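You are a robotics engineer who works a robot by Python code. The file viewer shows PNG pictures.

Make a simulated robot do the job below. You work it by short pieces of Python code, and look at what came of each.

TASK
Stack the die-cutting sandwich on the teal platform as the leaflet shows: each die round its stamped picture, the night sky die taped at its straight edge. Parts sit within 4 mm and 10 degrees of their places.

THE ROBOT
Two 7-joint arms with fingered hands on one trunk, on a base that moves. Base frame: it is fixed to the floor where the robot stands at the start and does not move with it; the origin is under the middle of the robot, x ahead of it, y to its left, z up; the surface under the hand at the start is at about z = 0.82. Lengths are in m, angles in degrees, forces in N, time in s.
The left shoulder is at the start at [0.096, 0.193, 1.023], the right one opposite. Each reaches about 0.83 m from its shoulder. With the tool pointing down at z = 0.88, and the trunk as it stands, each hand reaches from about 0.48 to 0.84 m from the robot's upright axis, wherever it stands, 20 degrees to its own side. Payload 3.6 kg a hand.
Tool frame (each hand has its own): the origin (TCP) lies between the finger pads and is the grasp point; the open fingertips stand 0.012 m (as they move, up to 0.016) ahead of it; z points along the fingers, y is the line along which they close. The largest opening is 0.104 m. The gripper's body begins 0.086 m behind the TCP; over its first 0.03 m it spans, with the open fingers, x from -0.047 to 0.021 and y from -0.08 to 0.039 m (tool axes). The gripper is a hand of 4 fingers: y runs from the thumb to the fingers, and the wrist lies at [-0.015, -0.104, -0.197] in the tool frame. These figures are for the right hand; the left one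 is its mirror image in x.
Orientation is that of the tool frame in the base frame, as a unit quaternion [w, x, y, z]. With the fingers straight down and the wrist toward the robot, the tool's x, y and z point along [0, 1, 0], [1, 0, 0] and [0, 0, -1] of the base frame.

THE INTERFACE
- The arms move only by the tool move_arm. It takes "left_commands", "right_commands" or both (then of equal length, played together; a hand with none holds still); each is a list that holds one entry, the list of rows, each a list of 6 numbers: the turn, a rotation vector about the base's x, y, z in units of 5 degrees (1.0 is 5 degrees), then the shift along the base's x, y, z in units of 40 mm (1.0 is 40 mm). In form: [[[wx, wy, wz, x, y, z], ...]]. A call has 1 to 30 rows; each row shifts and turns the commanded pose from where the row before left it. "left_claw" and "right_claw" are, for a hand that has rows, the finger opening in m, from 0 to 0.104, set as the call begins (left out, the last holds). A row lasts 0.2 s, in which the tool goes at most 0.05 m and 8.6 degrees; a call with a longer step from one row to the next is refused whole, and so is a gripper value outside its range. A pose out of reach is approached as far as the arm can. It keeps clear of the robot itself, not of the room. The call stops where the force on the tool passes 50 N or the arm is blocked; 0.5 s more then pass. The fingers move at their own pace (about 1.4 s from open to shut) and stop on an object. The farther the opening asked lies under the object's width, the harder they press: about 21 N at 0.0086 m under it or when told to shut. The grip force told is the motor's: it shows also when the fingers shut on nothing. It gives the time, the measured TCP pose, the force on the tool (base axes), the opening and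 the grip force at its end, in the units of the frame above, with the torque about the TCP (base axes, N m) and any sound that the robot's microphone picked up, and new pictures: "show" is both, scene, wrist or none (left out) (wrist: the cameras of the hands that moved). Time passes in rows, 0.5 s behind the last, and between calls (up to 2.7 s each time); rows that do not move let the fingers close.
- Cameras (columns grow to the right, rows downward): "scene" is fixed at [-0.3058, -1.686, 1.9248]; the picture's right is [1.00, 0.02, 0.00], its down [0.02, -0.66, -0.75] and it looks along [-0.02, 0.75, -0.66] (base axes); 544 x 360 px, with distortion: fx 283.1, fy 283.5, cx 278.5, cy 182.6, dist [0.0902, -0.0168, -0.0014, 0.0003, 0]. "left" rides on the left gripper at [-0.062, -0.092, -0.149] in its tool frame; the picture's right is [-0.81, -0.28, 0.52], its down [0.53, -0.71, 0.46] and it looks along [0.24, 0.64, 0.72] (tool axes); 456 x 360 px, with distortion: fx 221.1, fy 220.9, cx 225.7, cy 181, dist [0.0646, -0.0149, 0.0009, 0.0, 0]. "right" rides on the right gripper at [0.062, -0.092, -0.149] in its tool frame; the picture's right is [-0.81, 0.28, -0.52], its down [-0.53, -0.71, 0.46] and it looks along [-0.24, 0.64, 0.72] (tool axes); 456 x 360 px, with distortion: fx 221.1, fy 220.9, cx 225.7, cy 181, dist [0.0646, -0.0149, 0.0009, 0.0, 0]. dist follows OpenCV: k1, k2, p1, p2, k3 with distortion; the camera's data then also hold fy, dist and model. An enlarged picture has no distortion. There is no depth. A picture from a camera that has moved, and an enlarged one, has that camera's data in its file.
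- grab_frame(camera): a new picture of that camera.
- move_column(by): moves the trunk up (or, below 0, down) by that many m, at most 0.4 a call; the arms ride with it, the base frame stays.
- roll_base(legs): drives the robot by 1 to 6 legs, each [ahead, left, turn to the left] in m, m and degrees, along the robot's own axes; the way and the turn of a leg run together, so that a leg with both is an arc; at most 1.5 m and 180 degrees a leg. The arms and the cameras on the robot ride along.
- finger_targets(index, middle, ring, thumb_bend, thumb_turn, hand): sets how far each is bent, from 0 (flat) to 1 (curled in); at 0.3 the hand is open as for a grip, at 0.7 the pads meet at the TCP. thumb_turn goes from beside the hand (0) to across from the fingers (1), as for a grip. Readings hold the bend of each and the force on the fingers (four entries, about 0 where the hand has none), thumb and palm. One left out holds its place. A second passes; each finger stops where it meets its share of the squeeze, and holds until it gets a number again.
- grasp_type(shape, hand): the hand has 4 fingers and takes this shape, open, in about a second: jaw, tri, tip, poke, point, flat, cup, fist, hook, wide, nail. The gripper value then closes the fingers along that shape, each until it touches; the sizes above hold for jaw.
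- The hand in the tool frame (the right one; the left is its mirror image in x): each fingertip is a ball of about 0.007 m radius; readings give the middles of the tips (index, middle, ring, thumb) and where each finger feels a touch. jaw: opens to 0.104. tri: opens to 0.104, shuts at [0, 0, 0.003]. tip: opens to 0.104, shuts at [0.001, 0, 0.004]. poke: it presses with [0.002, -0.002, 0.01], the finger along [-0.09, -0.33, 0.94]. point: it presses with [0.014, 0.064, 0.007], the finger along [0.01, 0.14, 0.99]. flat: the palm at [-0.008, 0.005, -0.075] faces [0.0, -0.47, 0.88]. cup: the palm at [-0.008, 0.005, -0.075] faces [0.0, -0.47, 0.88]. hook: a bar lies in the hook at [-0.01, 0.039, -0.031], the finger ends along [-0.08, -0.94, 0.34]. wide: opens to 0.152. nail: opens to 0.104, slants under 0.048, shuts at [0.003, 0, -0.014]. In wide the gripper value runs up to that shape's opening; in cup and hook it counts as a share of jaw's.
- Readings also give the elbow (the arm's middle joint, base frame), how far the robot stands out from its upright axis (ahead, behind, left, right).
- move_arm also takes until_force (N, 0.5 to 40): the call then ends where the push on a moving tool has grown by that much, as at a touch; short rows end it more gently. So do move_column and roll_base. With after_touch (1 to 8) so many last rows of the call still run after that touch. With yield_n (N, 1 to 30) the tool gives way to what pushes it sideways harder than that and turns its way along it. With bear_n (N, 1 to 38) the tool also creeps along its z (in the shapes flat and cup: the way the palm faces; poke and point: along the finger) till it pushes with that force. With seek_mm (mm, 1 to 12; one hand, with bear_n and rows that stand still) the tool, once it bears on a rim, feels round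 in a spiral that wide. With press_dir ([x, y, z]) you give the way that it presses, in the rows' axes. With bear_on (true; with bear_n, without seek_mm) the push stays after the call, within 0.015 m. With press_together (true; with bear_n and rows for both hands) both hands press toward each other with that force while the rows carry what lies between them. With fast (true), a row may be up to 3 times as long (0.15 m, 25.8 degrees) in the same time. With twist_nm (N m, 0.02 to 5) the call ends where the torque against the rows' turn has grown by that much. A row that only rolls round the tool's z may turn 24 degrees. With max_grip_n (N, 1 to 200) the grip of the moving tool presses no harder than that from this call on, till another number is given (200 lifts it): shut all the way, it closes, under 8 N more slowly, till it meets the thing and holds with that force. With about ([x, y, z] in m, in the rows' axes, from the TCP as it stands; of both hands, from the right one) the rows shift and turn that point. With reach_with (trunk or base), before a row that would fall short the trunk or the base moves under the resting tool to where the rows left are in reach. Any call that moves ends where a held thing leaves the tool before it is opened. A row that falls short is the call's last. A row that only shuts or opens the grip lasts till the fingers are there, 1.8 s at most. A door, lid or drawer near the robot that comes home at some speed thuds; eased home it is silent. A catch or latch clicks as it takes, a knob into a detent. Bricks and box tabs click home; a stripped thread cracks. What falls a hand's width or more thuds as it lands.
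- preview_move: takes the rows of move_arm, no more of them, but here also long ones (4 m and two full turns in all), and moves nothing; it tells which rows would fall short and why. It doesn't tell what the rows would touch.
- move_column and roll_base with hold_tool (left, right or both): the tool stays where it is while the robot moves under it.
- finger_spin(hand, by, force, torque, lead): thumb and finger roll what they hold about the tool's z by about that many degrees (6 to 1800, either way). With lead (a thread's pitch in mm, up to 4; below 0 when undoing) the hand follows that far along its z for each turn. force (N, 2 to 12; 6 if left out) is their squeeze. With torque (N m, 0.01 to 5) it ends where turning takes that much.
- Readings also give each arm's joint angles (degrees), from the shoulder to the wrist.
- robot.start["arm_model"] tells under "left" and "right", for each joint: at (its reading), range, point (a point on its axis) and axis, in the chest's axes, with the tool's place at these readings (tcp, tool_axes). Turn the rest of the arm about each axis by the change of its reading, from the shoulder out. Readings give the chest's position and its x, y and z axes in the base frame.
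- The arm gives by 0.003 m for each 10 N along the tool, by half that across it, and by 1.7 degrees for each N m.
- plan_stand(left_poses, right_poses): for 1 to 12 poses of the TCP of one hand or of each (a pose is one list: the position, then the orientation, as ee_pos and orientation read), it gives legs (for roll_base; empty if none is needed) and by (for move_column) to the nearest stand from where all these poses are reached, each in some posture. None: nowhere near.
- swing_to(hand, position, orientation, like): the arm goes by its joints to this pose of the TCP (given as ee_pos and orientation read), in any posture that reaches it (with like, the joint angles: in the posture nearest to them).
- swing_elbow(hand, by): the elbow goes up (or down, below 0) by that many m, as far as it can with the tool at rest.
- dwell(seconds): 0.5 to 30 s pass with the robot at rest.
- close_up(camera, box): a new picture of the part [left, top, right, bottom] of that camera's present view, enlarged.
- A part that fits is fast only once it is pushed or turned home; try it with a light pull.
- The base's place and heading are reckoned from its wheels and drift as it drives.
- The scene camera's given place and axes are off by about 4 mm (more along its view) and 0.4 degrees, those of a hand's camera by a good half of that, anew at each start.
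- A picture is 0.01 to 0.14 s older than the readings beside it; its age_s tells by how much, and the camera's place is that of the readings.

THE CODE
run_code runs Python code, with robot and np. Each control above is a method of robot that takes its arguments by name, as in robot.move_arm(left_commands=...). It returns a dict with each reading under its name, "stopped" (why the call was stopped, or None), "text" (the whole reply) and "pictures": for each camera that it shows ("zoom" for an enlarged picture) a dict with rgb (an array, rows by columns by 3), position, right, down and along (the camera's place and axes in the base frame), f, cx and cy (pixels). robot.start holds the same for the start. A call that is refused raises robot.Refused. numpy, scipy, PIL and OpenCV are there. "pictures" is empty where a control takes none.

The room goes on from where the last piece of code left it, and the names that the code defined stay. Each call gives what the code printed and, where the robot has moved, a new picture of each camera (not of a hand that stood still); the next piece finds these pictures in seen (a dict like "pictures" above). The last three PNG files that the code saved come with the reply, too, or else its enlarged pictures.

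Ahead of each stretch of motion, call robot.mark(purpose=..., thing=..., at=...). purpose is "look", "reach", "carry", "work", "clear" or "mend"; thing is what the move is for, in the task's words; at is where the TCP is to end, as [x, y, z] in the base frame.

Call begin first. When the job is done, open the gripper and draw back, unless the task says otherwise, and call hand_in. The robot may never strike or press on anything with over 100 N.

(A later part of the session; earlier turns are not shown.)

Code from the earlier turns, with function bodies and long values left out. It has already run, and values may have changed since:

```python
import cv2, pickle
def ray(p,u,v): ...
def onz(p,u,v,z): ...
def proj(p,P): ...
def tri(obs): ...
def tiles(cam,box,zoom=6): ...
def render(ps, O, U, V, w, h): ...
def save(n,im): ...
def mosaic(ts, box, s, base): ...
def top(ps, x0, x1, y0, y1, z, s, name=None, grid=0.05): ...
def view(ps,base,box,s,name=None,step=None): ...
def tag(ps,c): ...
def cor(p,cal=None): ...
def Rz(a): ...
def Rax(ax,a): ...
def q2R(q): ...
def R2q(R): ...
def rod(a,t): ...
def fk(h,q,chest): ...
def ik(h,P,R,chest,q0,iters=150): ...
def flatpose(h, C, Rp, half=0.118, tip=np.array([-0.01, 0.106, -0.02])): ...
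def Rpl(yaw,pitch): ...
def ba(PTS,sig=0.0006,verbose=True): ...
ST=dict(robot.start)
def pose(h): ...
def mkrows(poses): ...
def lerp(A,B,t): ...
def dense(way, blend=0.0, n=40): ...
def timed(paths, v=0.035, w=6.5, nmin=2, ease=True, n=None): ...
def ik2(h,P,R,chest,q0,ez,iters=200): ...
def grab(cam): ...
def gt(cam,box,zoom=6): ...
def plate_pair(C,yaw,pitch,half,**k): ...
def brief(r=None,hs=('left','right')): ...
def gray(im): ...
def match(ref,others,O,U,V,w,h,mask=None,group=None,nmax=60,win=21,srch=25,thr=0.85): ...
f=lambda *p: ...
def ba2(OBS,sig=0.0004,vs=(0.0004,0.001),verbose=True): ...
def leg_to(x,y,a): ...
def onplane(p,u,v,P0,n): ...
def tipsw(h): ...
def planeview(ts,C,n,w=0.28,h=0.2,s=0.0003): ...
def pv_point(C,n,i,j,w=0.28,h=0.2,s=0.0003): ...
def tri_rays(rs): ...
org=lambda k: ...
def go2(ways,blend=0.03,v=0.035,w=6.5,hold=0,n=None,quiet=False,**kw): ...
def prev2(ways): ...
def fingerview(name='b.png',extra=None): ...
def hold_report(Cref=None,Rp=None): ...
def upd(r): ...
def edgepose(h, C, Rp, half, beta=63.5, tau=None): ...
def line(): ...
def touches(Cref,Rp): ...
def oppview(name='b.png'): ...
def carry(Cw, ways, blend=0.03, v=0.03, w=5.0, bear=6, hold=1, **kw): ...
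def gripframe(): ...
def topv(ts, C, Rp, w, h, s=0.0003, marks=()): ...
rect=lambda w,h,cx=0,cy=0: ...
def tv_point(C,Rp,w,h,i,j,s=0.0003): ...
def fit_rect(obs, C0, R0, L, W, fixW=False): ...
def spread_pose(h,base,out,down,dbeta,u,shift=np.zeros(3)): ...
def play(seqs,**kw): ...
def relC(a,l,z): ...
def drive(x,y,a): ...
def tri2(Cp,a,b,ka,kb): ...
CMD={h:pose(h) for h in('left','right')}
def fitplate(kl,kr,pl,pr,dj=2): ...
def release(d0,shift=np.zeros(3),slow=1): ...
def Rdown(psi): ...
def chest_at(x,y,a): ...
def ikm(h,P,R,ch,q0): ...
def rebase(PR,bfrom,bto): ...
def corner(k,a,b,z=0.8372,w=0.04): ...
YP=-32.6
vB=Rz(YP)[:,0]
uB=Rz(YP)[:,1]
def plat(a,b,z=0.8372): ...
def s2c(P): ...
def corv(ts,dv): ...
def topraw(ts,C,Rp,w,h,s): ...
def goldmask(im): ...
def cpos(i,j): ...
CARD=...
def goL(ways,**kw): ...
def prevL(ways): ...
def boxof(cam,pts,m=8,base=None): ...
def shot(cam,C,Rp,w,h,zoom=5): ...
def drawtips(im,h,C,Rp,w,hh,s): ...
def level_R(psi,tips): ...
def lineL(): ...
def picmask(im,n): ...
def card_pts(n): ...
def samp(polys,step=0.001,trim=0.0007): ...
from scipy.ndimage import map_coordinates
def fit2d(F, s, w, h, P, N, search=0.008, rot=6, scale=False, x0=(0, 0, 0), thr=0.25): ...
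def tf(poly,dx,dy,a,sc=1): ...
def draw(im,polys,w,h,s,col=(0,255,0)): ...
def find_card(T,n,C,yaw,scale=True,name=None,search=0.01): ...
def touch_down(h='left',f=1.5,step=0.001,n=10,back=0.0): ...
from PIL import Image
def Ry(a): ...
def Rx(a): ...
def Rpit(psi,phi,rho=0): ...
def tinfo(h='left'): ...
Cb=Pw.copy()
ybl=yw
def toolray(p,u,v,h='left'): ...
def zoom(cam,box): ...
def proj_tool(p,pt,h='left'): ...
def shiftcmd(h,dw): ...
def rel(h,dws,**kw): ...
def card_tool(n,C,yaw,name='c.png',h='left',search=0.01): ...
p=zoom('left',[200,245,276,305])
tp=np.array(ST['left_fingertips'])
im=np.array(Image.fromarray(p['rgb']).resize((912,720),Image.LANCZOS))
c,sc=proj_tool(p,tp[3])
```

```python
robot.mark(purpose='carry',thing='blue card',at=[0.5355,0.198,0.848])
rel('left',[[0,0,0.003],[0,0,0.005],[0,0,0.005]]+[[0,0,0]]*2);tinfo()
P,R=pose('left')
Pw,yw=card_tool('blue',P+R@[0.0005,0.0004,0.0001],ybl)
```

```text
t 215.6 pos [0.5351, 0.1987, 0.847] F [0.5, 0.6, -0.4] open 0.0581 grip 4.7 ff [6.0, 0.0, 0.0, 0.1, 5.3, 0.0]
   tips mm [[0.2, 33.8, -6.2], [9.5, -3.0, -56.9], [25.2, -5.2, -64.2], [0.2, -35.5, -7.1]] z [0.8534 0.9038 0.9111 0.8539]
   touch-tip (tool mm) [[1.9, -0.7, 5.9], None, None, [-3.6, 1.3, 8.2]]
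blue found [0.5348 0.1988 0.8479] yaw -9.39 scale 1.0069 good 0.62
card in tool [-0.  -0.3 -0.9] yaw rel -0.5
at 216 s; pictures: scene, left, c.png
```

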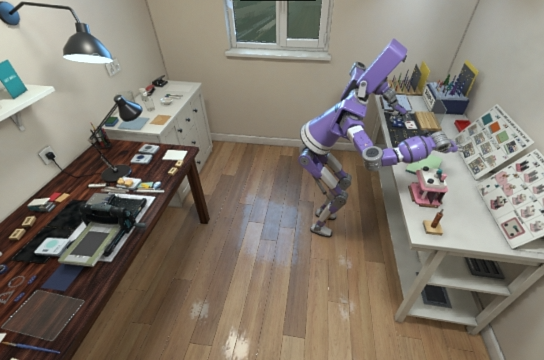

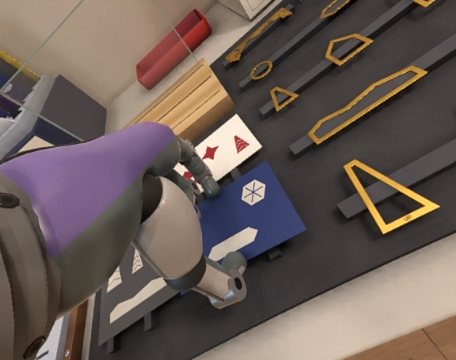

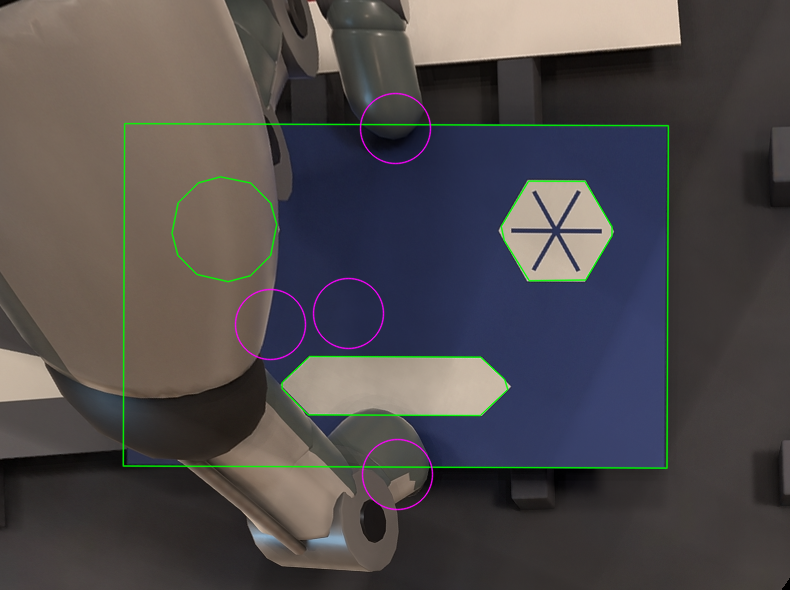

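```python
CMD['left']=pose('left')[0]+np.array([0.0005,0,0.001]),CMD['left'][1]
P=CMD['left'][0]
tb=plat(54,-36,0.856)
ways=[(P+[0,0,0.04],Rpit(ybl,0)),(tb+[0,0,0.03],Rpit(YP+0.5,0)),(tb,Rpit(YP+0.5,0))]
print(tb);prevL(ways)
```

```text
[ 0.5048 -0.3059  0.856 ]
every row is in reach
at 216 s; pictures: scene
```

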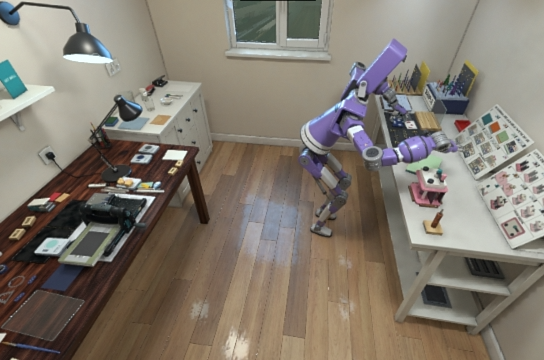

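```python
robot.mark(purpose='carry',thing='blue card',at=list(map(float,plat(54,-36,0.839))))
r=goL(ways,blend=0.035,v=0.036);tinfo()
P,R=pose('left')
Pw,yw=card_tool('blue',P+R@[0.0,-0.0003,-0.0009],YP)
Rp=Rz(YP)
T=shot('left',plat(0,0),Rp,0.26,0.19,zoom=4)
im=topv(T,plat(0,0),Rp,0.27,0.2,0.0003,marks=[rect(0.2245,0.1525)]);save('pl.png',im)
T2=shot('right',plat(0,0),Rp,0.26,0.19,zoom=5)
im=topv(T2,plat(0,0),Rp,0.27,0.2,0.0003,marks=[rect(0.2245,0.1525)]);save('pr.png',im)
```

```text
left rows 18 err mm [-0.2 -0.   0.4] deg [ 0.21 -0.15 -0.  ]
t 219.7 pos [0.5046, -0.3059, 0.8564] F [-0.4, -0.6, 0.4] open 0.0581 grip 5.1 ff [6.5, 0.0, 0.0, 0.1, 5.6, 0.0]
   tips mm [[0.2, 33.8, -6.2], [9.5, -3.0, -56.9], [25.2, -5.2, -64.2], [0.2, -35.5, -7.1]] z [0.8626 0.9133 0.9207 0.8635]
   touch-tip (tool mm) [[2.2, 0.3, 6.1], None, None, [-3.4, 0.7, 8.9]]
blue found [ 0.505  -0.3064  0.8569] yaw -32.64 scale 0.9975 good 0.65
card in tool [-0.2  0.6 -0.5] yaw rel -0.5
at 220 s; pictures: scene, left, c.png, pl.png, pr.png
```

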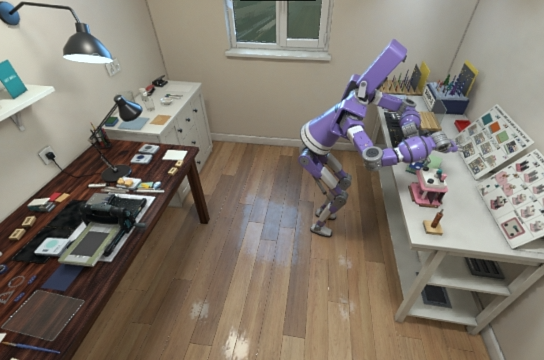

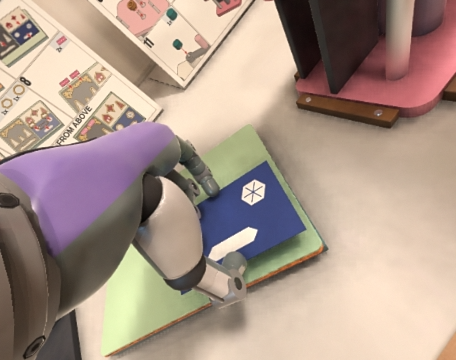

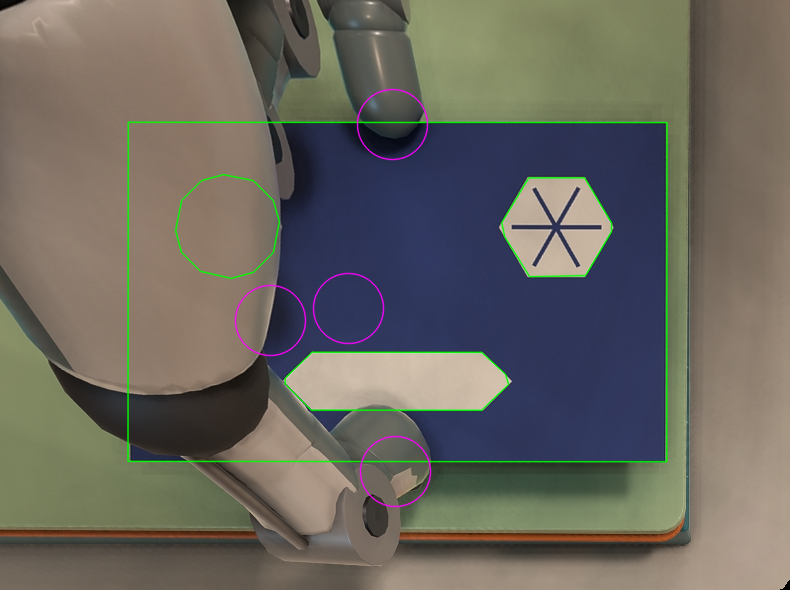

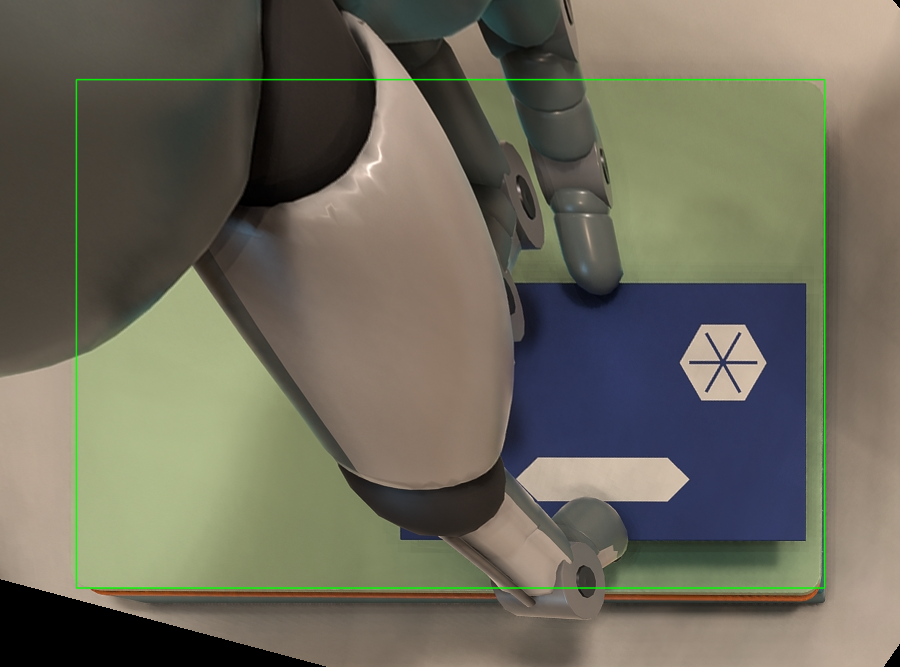

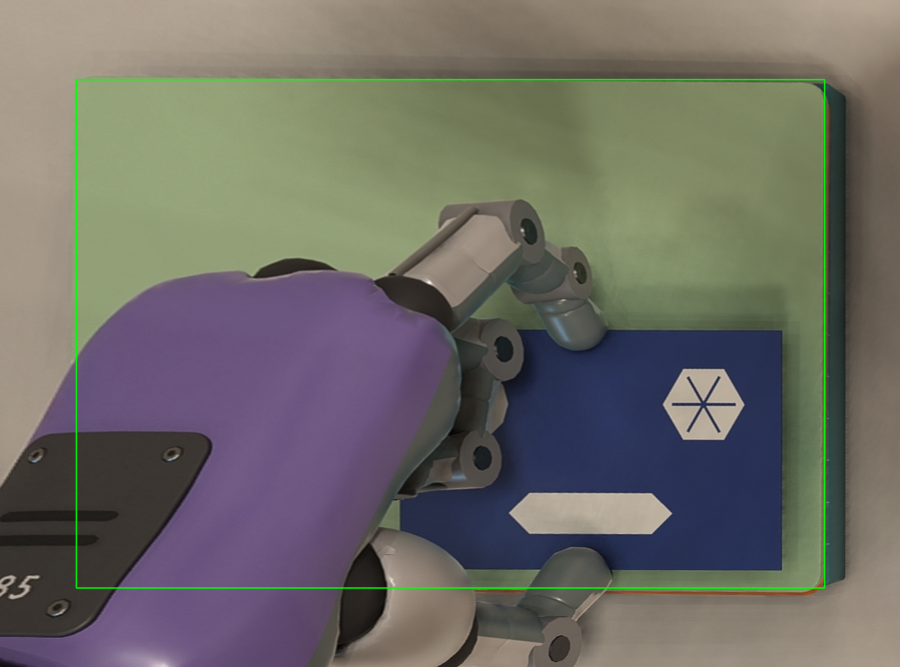

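```python
d=plat(53.6,-36.2,0)-np.array([Pw[0],Pw[1],0]);print(d)
Pn=CMD['left'][0]+d;Pn[2]=0.8400
r=goL([(Pn,CMD['left'][1])],n=3,hold=1);tinfo()
P,R=pose('left')
Pw,yw=card_tool('blue',P+R@[0.0,-0.0003,-0.0007],YP)
def inplat(P): return np.round(np.array([-(P-plat(0,0))@uB,(P-plat(0,0))@vB,P[2]-0.8372])*1000,1)
print(inplat(Pw))
T2=shot('right',plat(54,-36),Rp,0.14,0.10,zoom=6)
Pr,yr,im=find_card(T2,'blue',Pw,YP,name='pr.png',scale=False);print(inplat(Pr))
```

```text
[-0.0001  0.001   0.    ]
left rows 3 err mm [1.1 0.1 0. ] deg [ 0.16 -0.04 -0.  ]
t 220.7 pos [0.5058, -0.3047, 0.84] F [0.4, -0.2, -0.6] open 0.0581 grip 5.1 ff [6.6, 0.1, 0.1, 0.0, 5.7, 0.0]
   tips mm [[0.2, 33.8, -6.2], [9.5, -3.0, -56.9], [25.2, -5.2, -64.2], [0.2, -35.5, -7.1]] z [0.8462 0.8969 0.9043 0.8471]
   touch-tip (tool mm) [[1.9, -0.3, 6.2], None, None, [-2.1, 0.9, 8.4]]
blue found [ 0.5059 -0.3047  0.8411] yaw -32.61 scale 1.0026 good 0.65
card in tool [ 0.1  0.  -1.1] yaw rel -0.5
[ 52.4 -35.8   3.9]
blue found [ 0.5065 -0.3057  0.8411] yaw -32.68 scale 1.0000 good 0.73
[ 52.9 -34.7   3.9]
at 221 s; pictures: scene, left, c.png, pr.png
```

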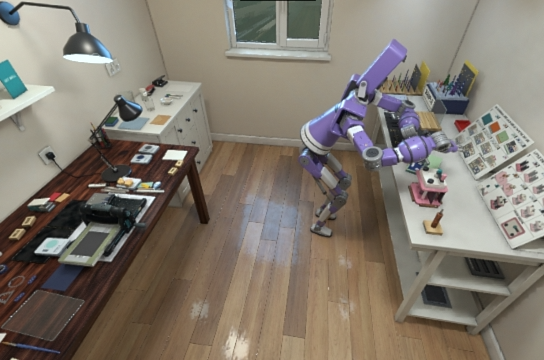

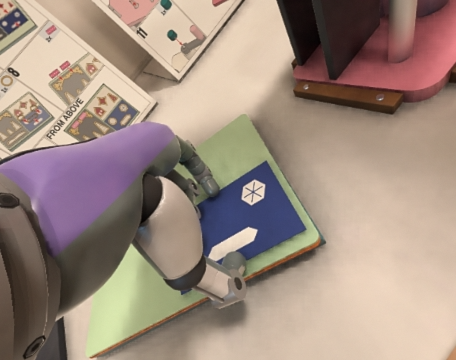

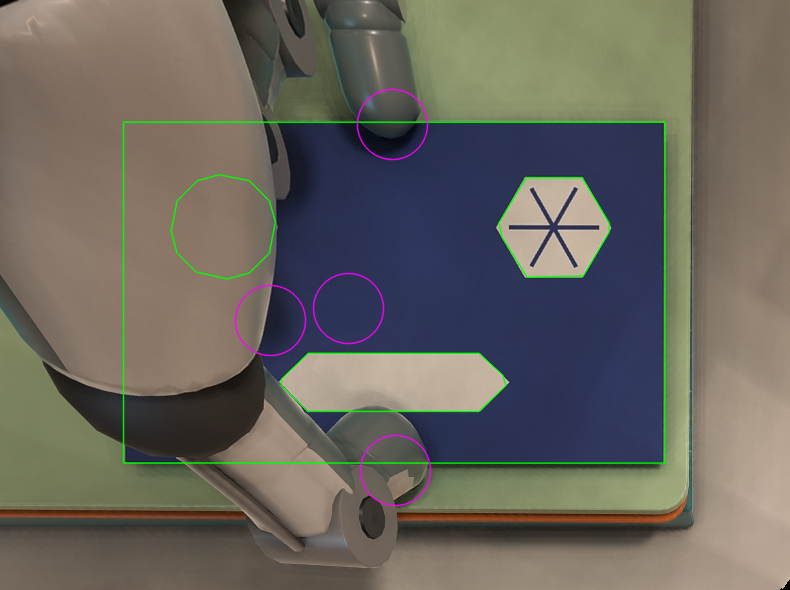

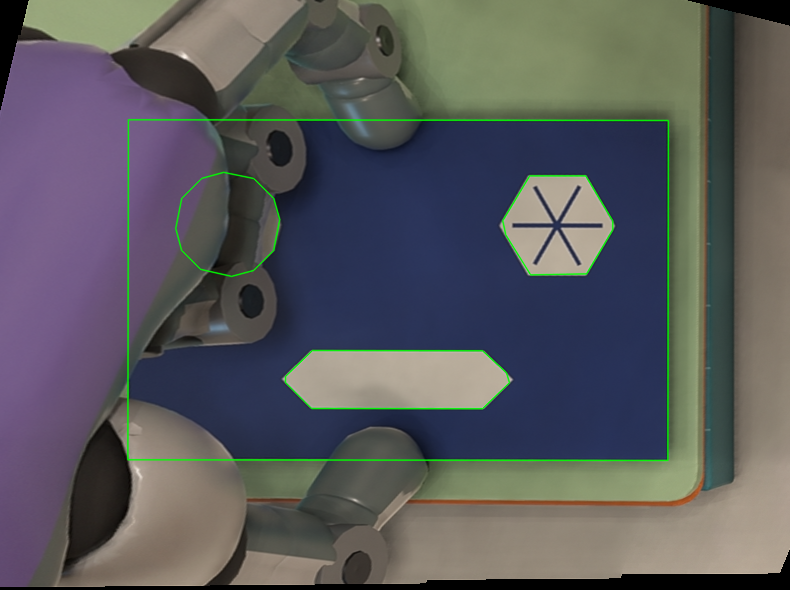

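```python
rel('left',[-uB*0.0012-vB*0.0007+[0,0,-0.0006]]);tinfo()
robot.mark(purpose='clear',thing='blue card',at=list(map(float,plat(54,-36,0.86))))
rel('left',[[0,0,0.0008],[0,0,0.001]],left_claw=0.066);tinfo()
Pw,yw=card_tool('blue',plat(54,-36,0.8377),YP);print(inplat(Pw))
T2=shot('right',plat(54,-36),Rp,0.14,0.10,zoom=6)
Pr,yr,im=find_card(T2,'blue',plat(54,-36,0.8377),YP,name='pr.png',scale=False);print(inplat(Pr))
```

```text
t 221.3 pos [0.5042, -0.3047, 0.8395] F [0.4, 0.0, 1.8] open 0.058 grip 5.0 ff [6.9, 0.0, 0.0, 0.0, 7.7, 0.0]
   tips mm [[0.2, 33.8, -6.2], [9.5, -3.0, -56.9], [25.2, -5.2, -64.2], [0.2, -35.5, -7.1]] z [0.8457 0.8964 0.9038 0.8466]
   touch-tip (tool mm) [[2.6, 0.3, 5.8], None, None, [-1.1, 1.6, 7.8]]
t 222.6 pos [0.5031, -0.3063, 0.8455] F [-0.8, 0.6, 5.0] open 0.0654 grip 0.0 ff [6.1, 0.1, 0.1, 0.1, 0.1, 0.1]
   tips mm [[0.0, 41.5, -0.1], [8.7, -2.7, -47.5], [25.2, -6.2, -55.8], [3.1, -42.5, -1.5]] z [0.8458 0.893  0.9013 0.8468]
   touch-tip (tool mm) [[-3.6, 2.0, 7.9], None, None, None]
blue found [ 0.5063 -0.3056  0.839 ] yaw -32.53 scale 1.0088 good 0.75
card in tool [2.3 2.3 6.5] yaw rel -0.4
[ 53.  -34.9   1.8]
blue found [ 0.5071 -0.3069  0.8377] yaw -32.64 scale 1.0000 good 0.68
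[ 53.7 -33.6   0.5]
at 223 s; pictures: scene, left, c.png, pr.png
```

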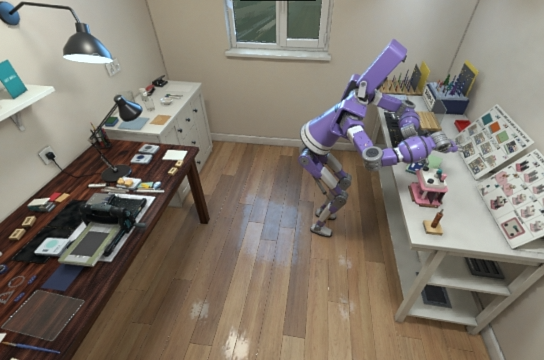

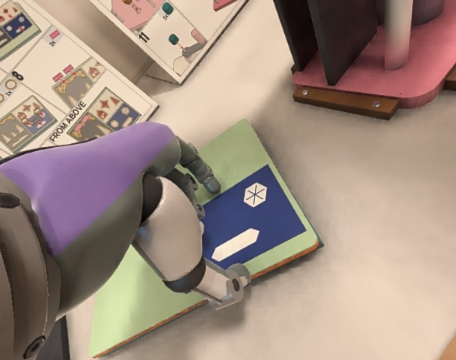

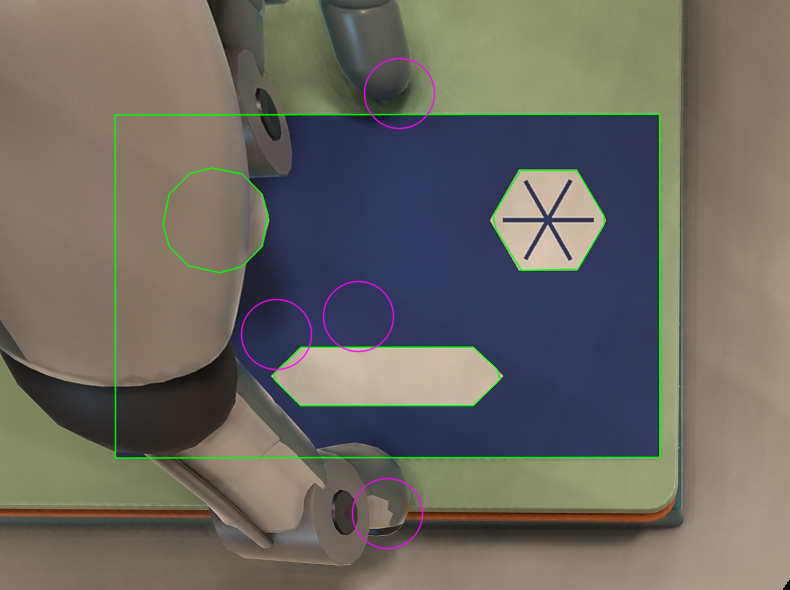

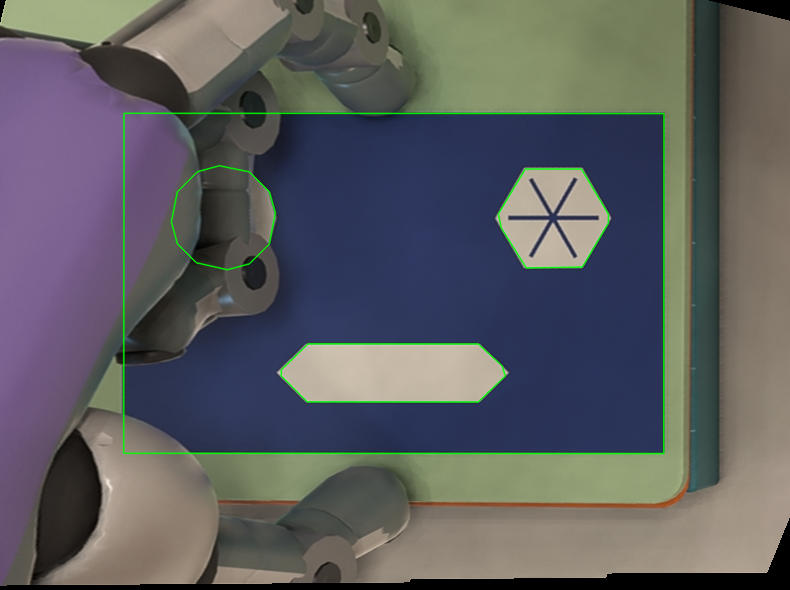

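```python
def plate_edges(T,z=0.8372,name=None):
    # green plate edges in this camera's picture (platform frame, mm): left,right,near,far (None where hidden)
    s=0.0002;w,h=0.27,0.2;im=topv(T,plat(0,0,z),Rz(YP),w,h,s);f=im.astype(np.float32)
    G=cv2.GaussianBlur(f[...,1]-0.5*(f[...,0]+f[...,2]),(0,0),1.0)/(cv2.GaussianBlur(f.mean(2),(0,0),1.0)+10)
    G2=cv2.GaussianBlur(np.minimum(f[...,1]-f[...,0],f[...,1]-f[...,2]),(0,0),1.0)/(cv2.GaussianBlur(f.mean(2),(0,0),1.0)+10)
    out={}
    for nm,ax,c,sg,ext in(('left',0,-112.25,-1,66),('right',0,112.25,1,66),('near',1,-76.25,-1,102),('far',1,76.25,1,102)):
        t=np.arange(-4,4.01,0.05);us=np.arange(-ext,ext+1,2.0);pts=[]
        for u in us:
            a,b=((c+sg*t,u+0*t) if ax==0 else (u+0*t,c+sg*t))
            pr=map_coordinates(G2,[(h/2-b/1000)/s,(w/2+a/1000)/s],order=1)
            g=pr[:-8]-pr[8:];k=g.argmax()
            if g[k]>0.04 and pr[max(k-10,0)]>0.06 and 0<k<len(g)-1: pts.append((u,c+sg*t[k+4]))
        if len(pts)>=6:
            p=np.array(pts);m=np.median(p[:,1]);ok=np.abs(p[:,1]-m)<1.0
            out[nm]=(round(float(np.median(p[ok,1])),1),int(ok.sum()),round(float(np.degrees(np.polyfit(p[ok,0],p[ok,1],1)[0])),2))
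    if name: save(name,im)
    return out
TR=shot('right',plat(0,0),Rp,0.26,0.19,zoom=5);print(plate_edges(TR))
robot.mark(purpose='mend',thing='blue card',at=list(map(float,pose('left')[0]-vB*0.010)))
rel('left',[[0,0,0.0012]]);tinfo()
rel('left',[-vB*0.0025]*3+[[0,0,0]],bear_n=1);tinfo()
def bluepos(n='blue',a=54,b=-36,name='pr.png'):
    c=CARD[n];T2=shot('right',plat(a,b),Rp,c['w']+0.03,c['h']+0.03,zoom=6)
    Pr,yr,im=find_card(T2,n,plat(a,b,0.8377),YP,name=name,scale=False);print(inplat(Pr));return Pr,yr
bluepos()
```

```text
{'near': (-77.4, 28, -0.51), 'far': (76.6, 46, -0.43)}
t 223.3 pos [0.5034, -0.3062, 0.8453] F [0.7, 1.8, 3.3] open 0.0654 grip 0.0 ff [3.4, 0.1, 0.1, 0.0, 0.5, 0.0]
   tips mm [[-0.4, 41.0, -0.2], [8.7, -2.7, -47.5], [25.2, -6.2, -55.8], [-0.4, -40.8, -1.5]] z [0.8457 0.8928 0.9011 0.8466]
   touch-tip (tool mm) [[-2.6, 3.4, 8.6], None, None, [5.9, -0.9, 9.3]]
t 224.2 pos [0.4973, -0.3023, 0.8456] F [0.9, 0.3, 2.0] open 0.0659 grip 0.0 ff [2.3, 0.0, 0.0, 0.0, 0.0, 0.0]
   tips mm [[0.1, 40.2, 0.2], [8.7, -2.7, -47.5], [25.2, -6.2, -55.8], [-0.4, -40.8, -1.5]] z [0.8455 0.8931 0.9015 0.847 ]
   touch-tip (tool mm) [[-2.9, 2.0, 7.7], None, None, None]
blue found [ 0.5053 -0.3058  0.8377] yaw -32.34 scale 1.0000 good 0.67
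[ 53.7 -35.6   0.5]
at 224 s; pictures: scene, left, pr.png
```

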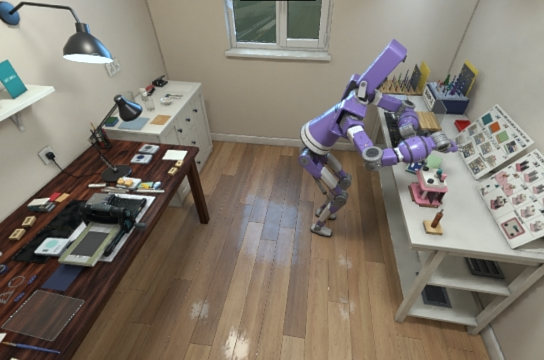

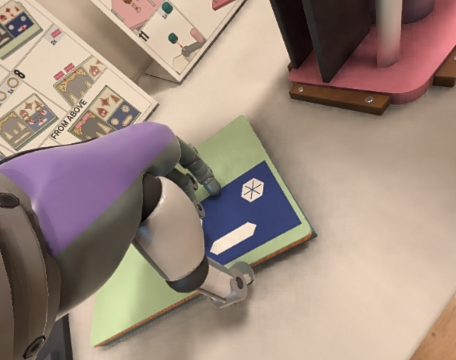

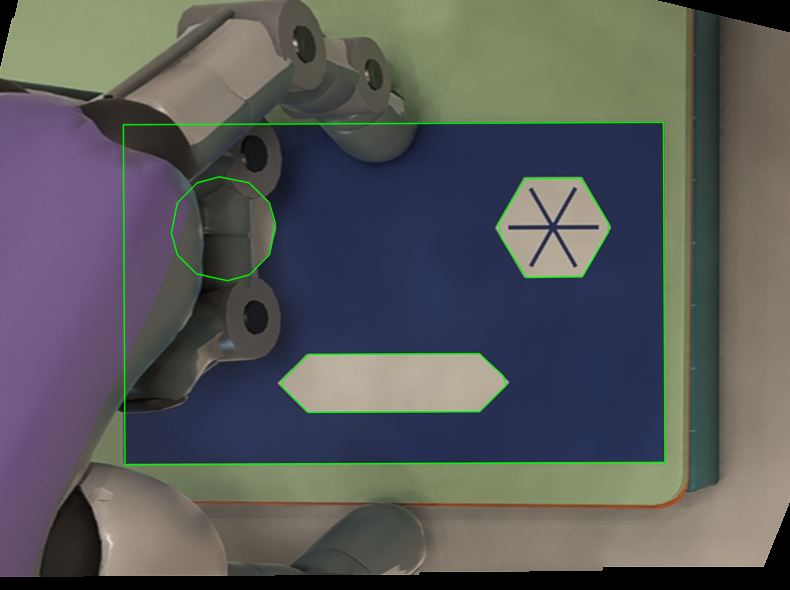

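```python
CMD['left']=(pose('left')[0],CMD['left'][1])
P=CMD['left'][0]
Cw=np.array([0.6252,0.1835,0.837]);ywh=-7.2
robot.mark(purpose='clear',thing='blue card',at=list(map(float,P+[0,0,0.01])))
r=goL([(P+vB*0.003+[0,0,0.008],CMD['left'][1])],n=2,quiet=True)
P=CMD['left'][0]
ways=[(P+[0,0,0.04],CMD['left'][1]),(Cw+[0,0,0.055],Rpit(ywh,0)),(Cw+[0,0,0.018],Rpit(ywh,0))]
robot.mark(purpose='reach',thing='white card',at=list(map(float,Cw)))
r=goL(ways,blend=0.035,v=0.042,left_claw=0.0605);tinfo()
Pw,yw=card_tool('white',Cw,ywh)
TR=shot('right',plat(0,0),Rp,0.26,0.19,zoom=6);print(plate_edges(TR,name='pl.png'));bluepos(name=None)
```

```text
left rows 16 err mm [0.2 0.6 1.8] deg [ 0.08 -0.09  0.14]
t 228.7 pos [0.6254, 0.1841, 0.8568] F [0.4, -0.3, -0.6] open 0.0604 grip 0.0 ff [0.0, 0.1, 0.0, 0.1, 0.0, 0.1]
   tips mm [[0.3, 37.3, -5.4], [9.8, -3.9, -46.9], [25.2, -6.2, -55.8], [0.4, -38.1, -6.6]] z [0.8622 0.9037 0.9126 0.8634]
   touch-tip (tool mm) [None, None, None, None]
white found [0.6266 0.1843 0.8359] yaw -4.38 scale 0.9931 good 0.74
card in tool [ 0.3  1.1 20.9] yaw rel 2.7
{'left': (-113.5, 48, 0.51), 'near': (-77.0, 97, -0.52), 'far': (76.4, 84, -0.46)}
blue found [ 0.504  -0.3049  0.8377] yaw -32.64 scale 1.0000 good 0.88
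[ 53.6 -37.3   0.5]
at 229 s; pictures: scene, left, c.png, pl.png
```

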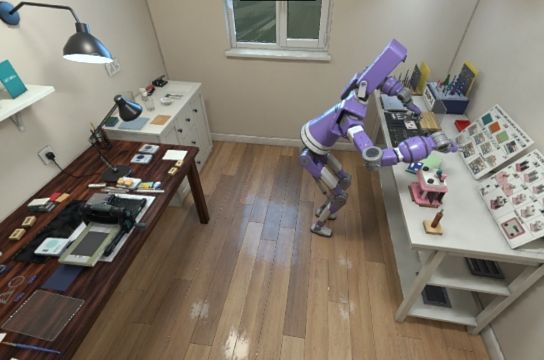

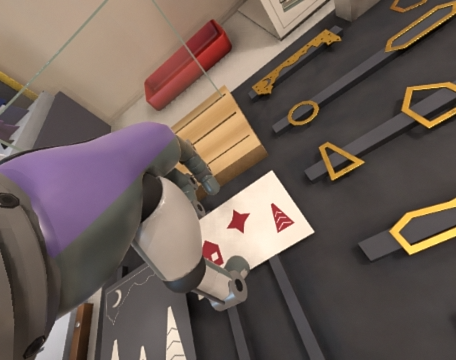

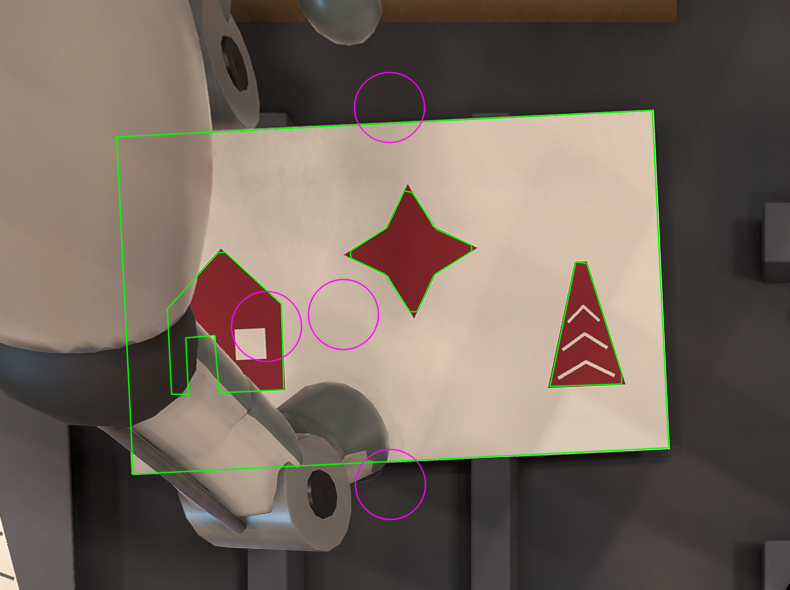

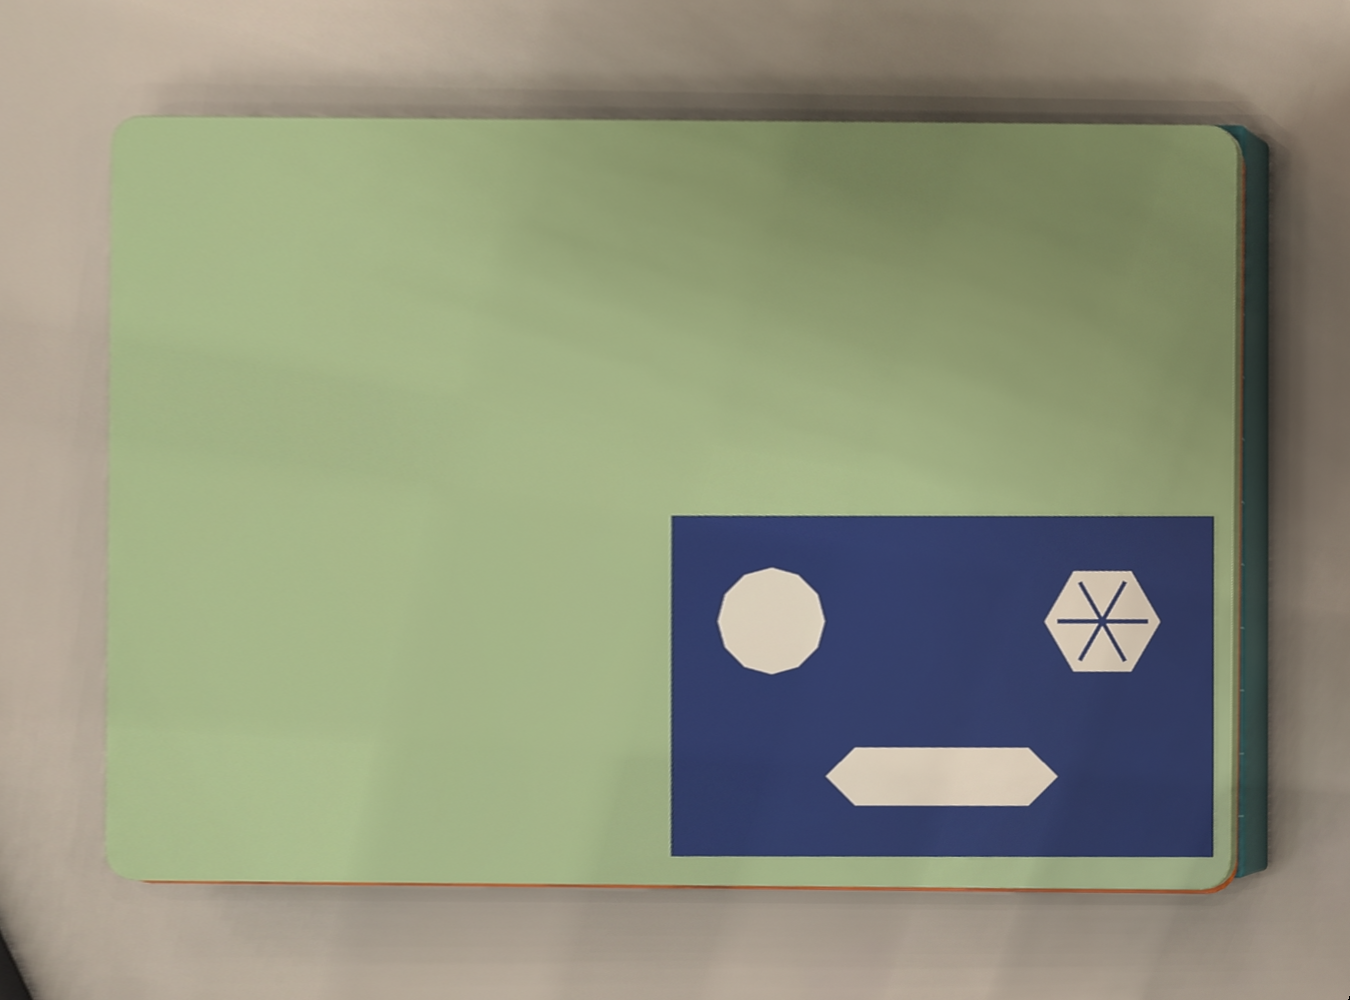

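```python
def to_tool(Pobj,yawobj,want,h='left',R_want=None):
    # commanded pose so that the object (as seen now) comes to 'want' in the tool frame
    P,R=pose(h);Rn=Rpit(yawobj,0) if R_want is None else R_want
    Pn=Pobj-Rn@np.array(want)
    return (CMD[h][0]+(Pn-P),Rn@R.T@CMD[h][1])
Cw=Pw.copy();ywh=yw
tg=to_tool(Pw,yw,[0,-0.0004,0.0045])
r=goL([tg],n=3);tinfo()
Pw,yw=card_tool('white',Cw,ywh)
```

```text
left rows 3 err mm [ 1.   0.4 -0.4] deg [ 0.15 -0.33  0.06]
t 229.7 pos [0.6278, 0.1841, 0.8382] F [-0.1, -0.2, -0.6] open 0.0604 grip 0.1 ff [0.0, 0.0, 0.0, 0.1, 0.0, 0.0]
   tips mm [[0.3, 37.3, -5.4], [9.8, -3.9, -46.9], [25.2, -6.2, -55.8], [0.4, -38.1, -6.6]] z [0.8438 0.8851 0.894  0.8446]
   touch-tip (tool mm) [None, None, None, None]
white found [0.627  0.185  0.8349] yaw -4.30 scale 0.9938 good 0.65
card in tool [ 0.8 -0.9  3.3] yaw rel 0.2
at 230 s; pictures: scene, left, c.png
```

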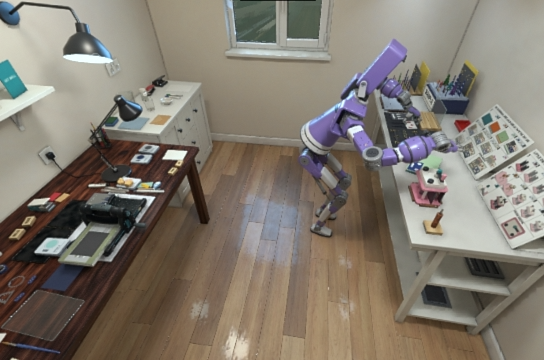

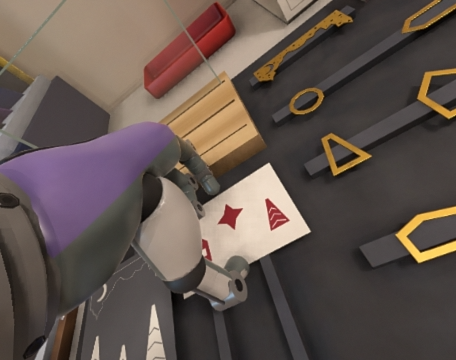

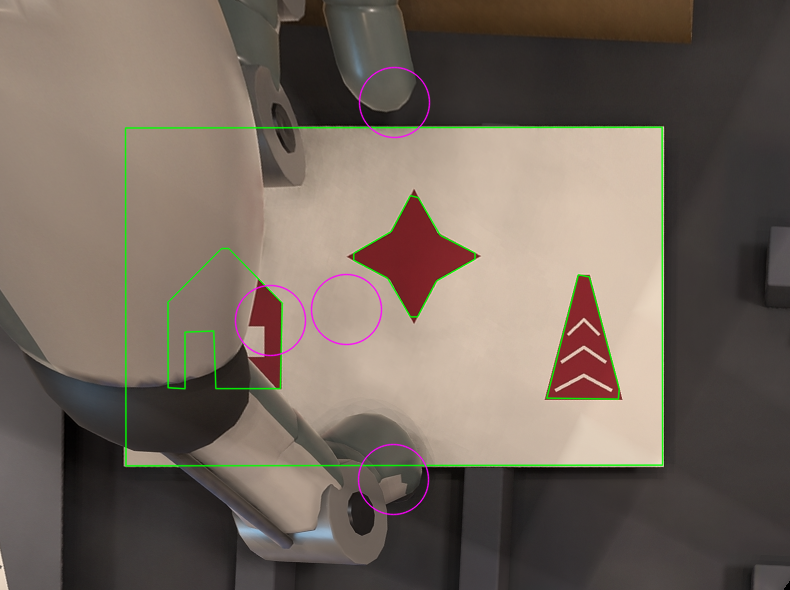

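```python
P,R=pose('left')
rel('left',[R@[0.0004,-0.0007,0]+[0,0,-0.0022],[0,0,-0.0018]]);tinfo()
```

```text
t 230.3 pos [0.629, 0.1846, 0.8372] F [0.1, 0.5, 6.0] open 0.0599 grip 0.1 ff [0.0, 0.0, 0.1, 0.0, 6.6, 0.0]
   tips mm [[0.3, 37.3, -5.4], [9.8, -3.9, -46.9], [25.2, -6.2, -55.8], [0.0, -37.1, -5.7]] z [0.8427 0.8841 0.893  0.8428]
   touch-tip (tool mm) [None, None, None, [0.1, 0.7, 6.4]]
at 230 s; pictures: scene
```

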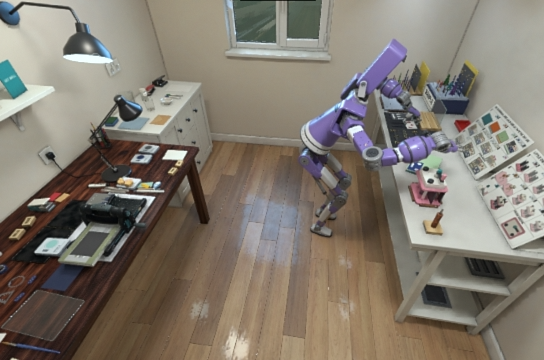

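```python
Pw,yw=card_tool('white',Cw,ywh)
p=zoom('left',[200,245,276,305]);Image.fromarray(p['rgb']).resize((912,720),Image.LANCZOS).save('z.png')
```

```text
white found [0.6265 0.1845 0.8354] yaw -4.57 scale 0.9971 good 0.62
card in tool [-0.3 -2.5  1.8] yaw rel -0.1
at 230 s; pictures: c.png, z.png
```

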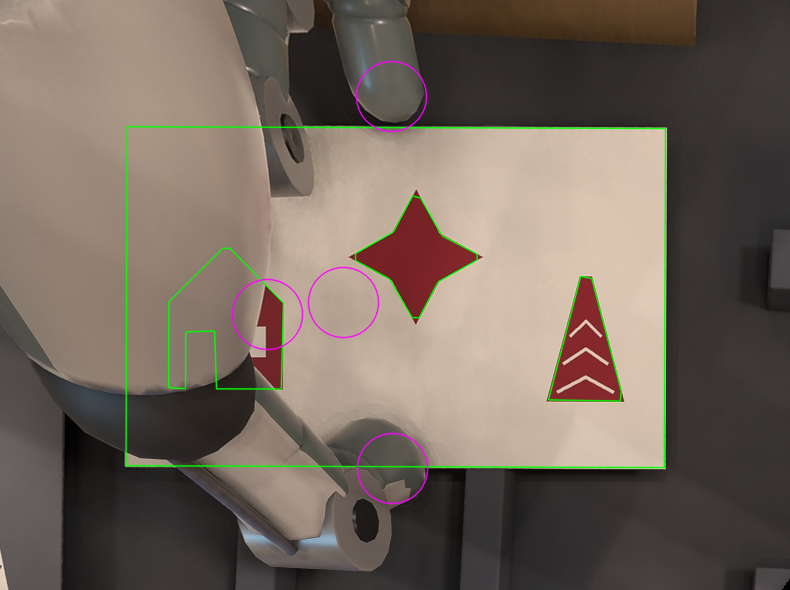

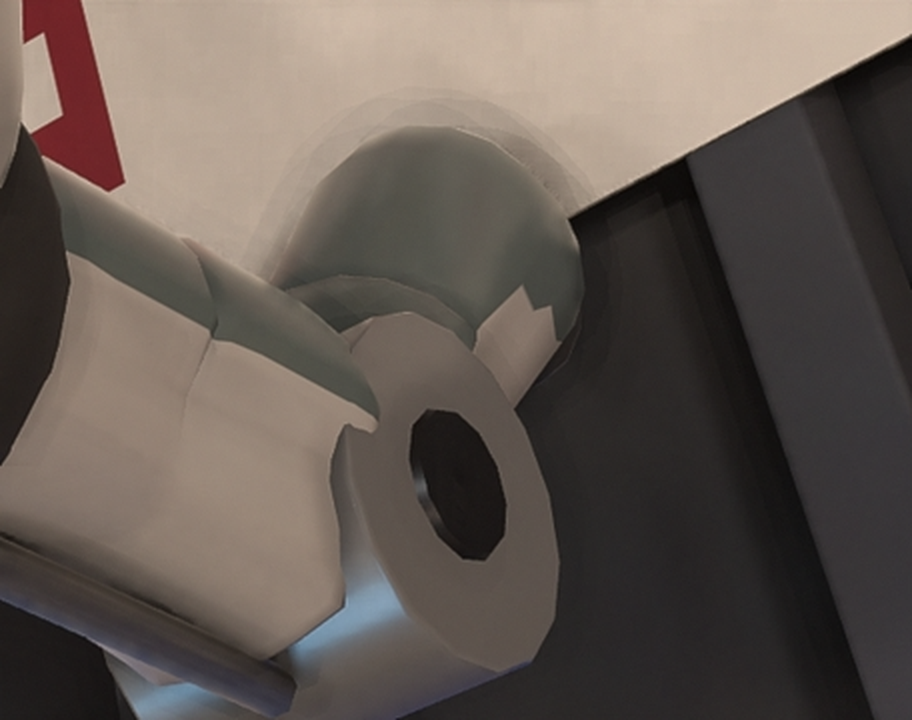

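```python
P,R=pose('left')
rel('left',[[0,0,0.003],R@[0,-0.0022,0],[0,0,-0.0025]]);tinfo()
Pw,yw=card_tool('white',Cw,ywh)
```

```text
t 231.4 pos [0.6242, 0.184, 0.8363] F [0.1, 0.0, 3.7] open 0.0606 grip 0.0 ff [2.1, 0.1, 0.1, 0.0, 1.2, 0.1]
   tips mm [[-0.4, 37.5, -5.3], [9.8, -3.9, -46.9], [25.2, -6.2, -55.8], [0.2, -39.1, -4.6]] z [0.8418 0.8832 0.8921 0.8407]
   touch-tip (tool mm) [[0.4, -2.4, 3.9], None, None, [-0.1, 6.4, 3.2]]
white found [0.6248 0.1852 0.8351] yaw -4.38 scale 0.9950 good 0.61
card in tool [1.2 0.5 1.2] yaw rel 0.1
at 231 s; pictures: scene, left, c.png
```

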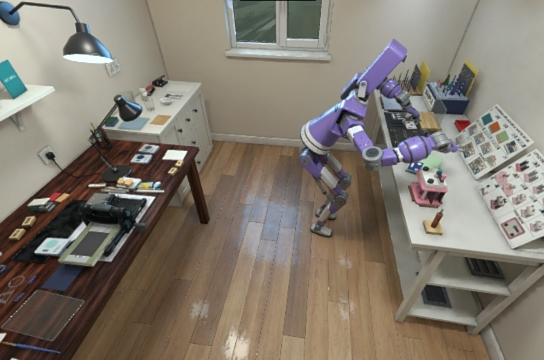

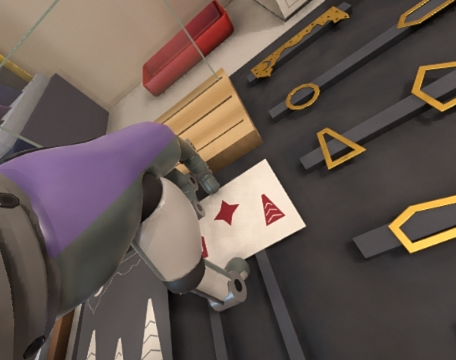

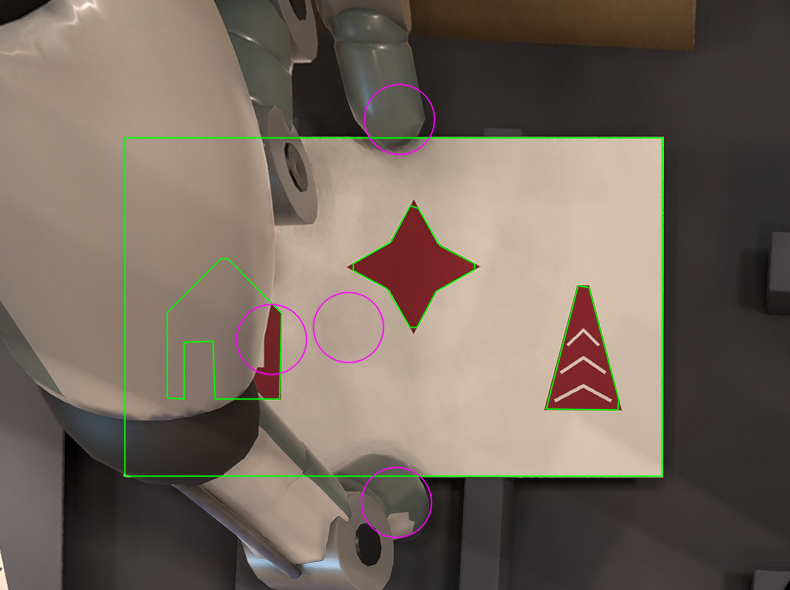

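```python
rel('left',[[0,0,0]]*3+[[0,0,0.001]]+[[0,0,0]]*5,left_claw=0.045,max_grip_n=5);tinfo()
Pw,yw=card_tool('white',Cw,ywh)
```

```text
t 233.3 pos [0.6245, 0.1839, 0.8366] F [1.0, 0.0, 4.5] open 0.058 grip 4.9 ff [7.8, 0.0, 0.0, 0.0, 4.7, 0.0]
   tips mm [[-0.3, 34.6, -6.0], [8.8, -2.8, -57.1], [25.3, -5.1, -64.3], [0.2, -34.0, -7.0]] z [0.8426 0.8937 0.9009 0.8436]
   touch-tip (tool mm) [[2.9, -0.5, 5.9], None, None, [-0.5, 0.6, 7.8]]
white found [0.6255 0.1853 0.8356] yaw -4.01 scale 0.9985 good 0.56
card in tool [1.5 0.9 1. ] yaw rel 0.4
at 233 s; pictures: scene, c.png
```

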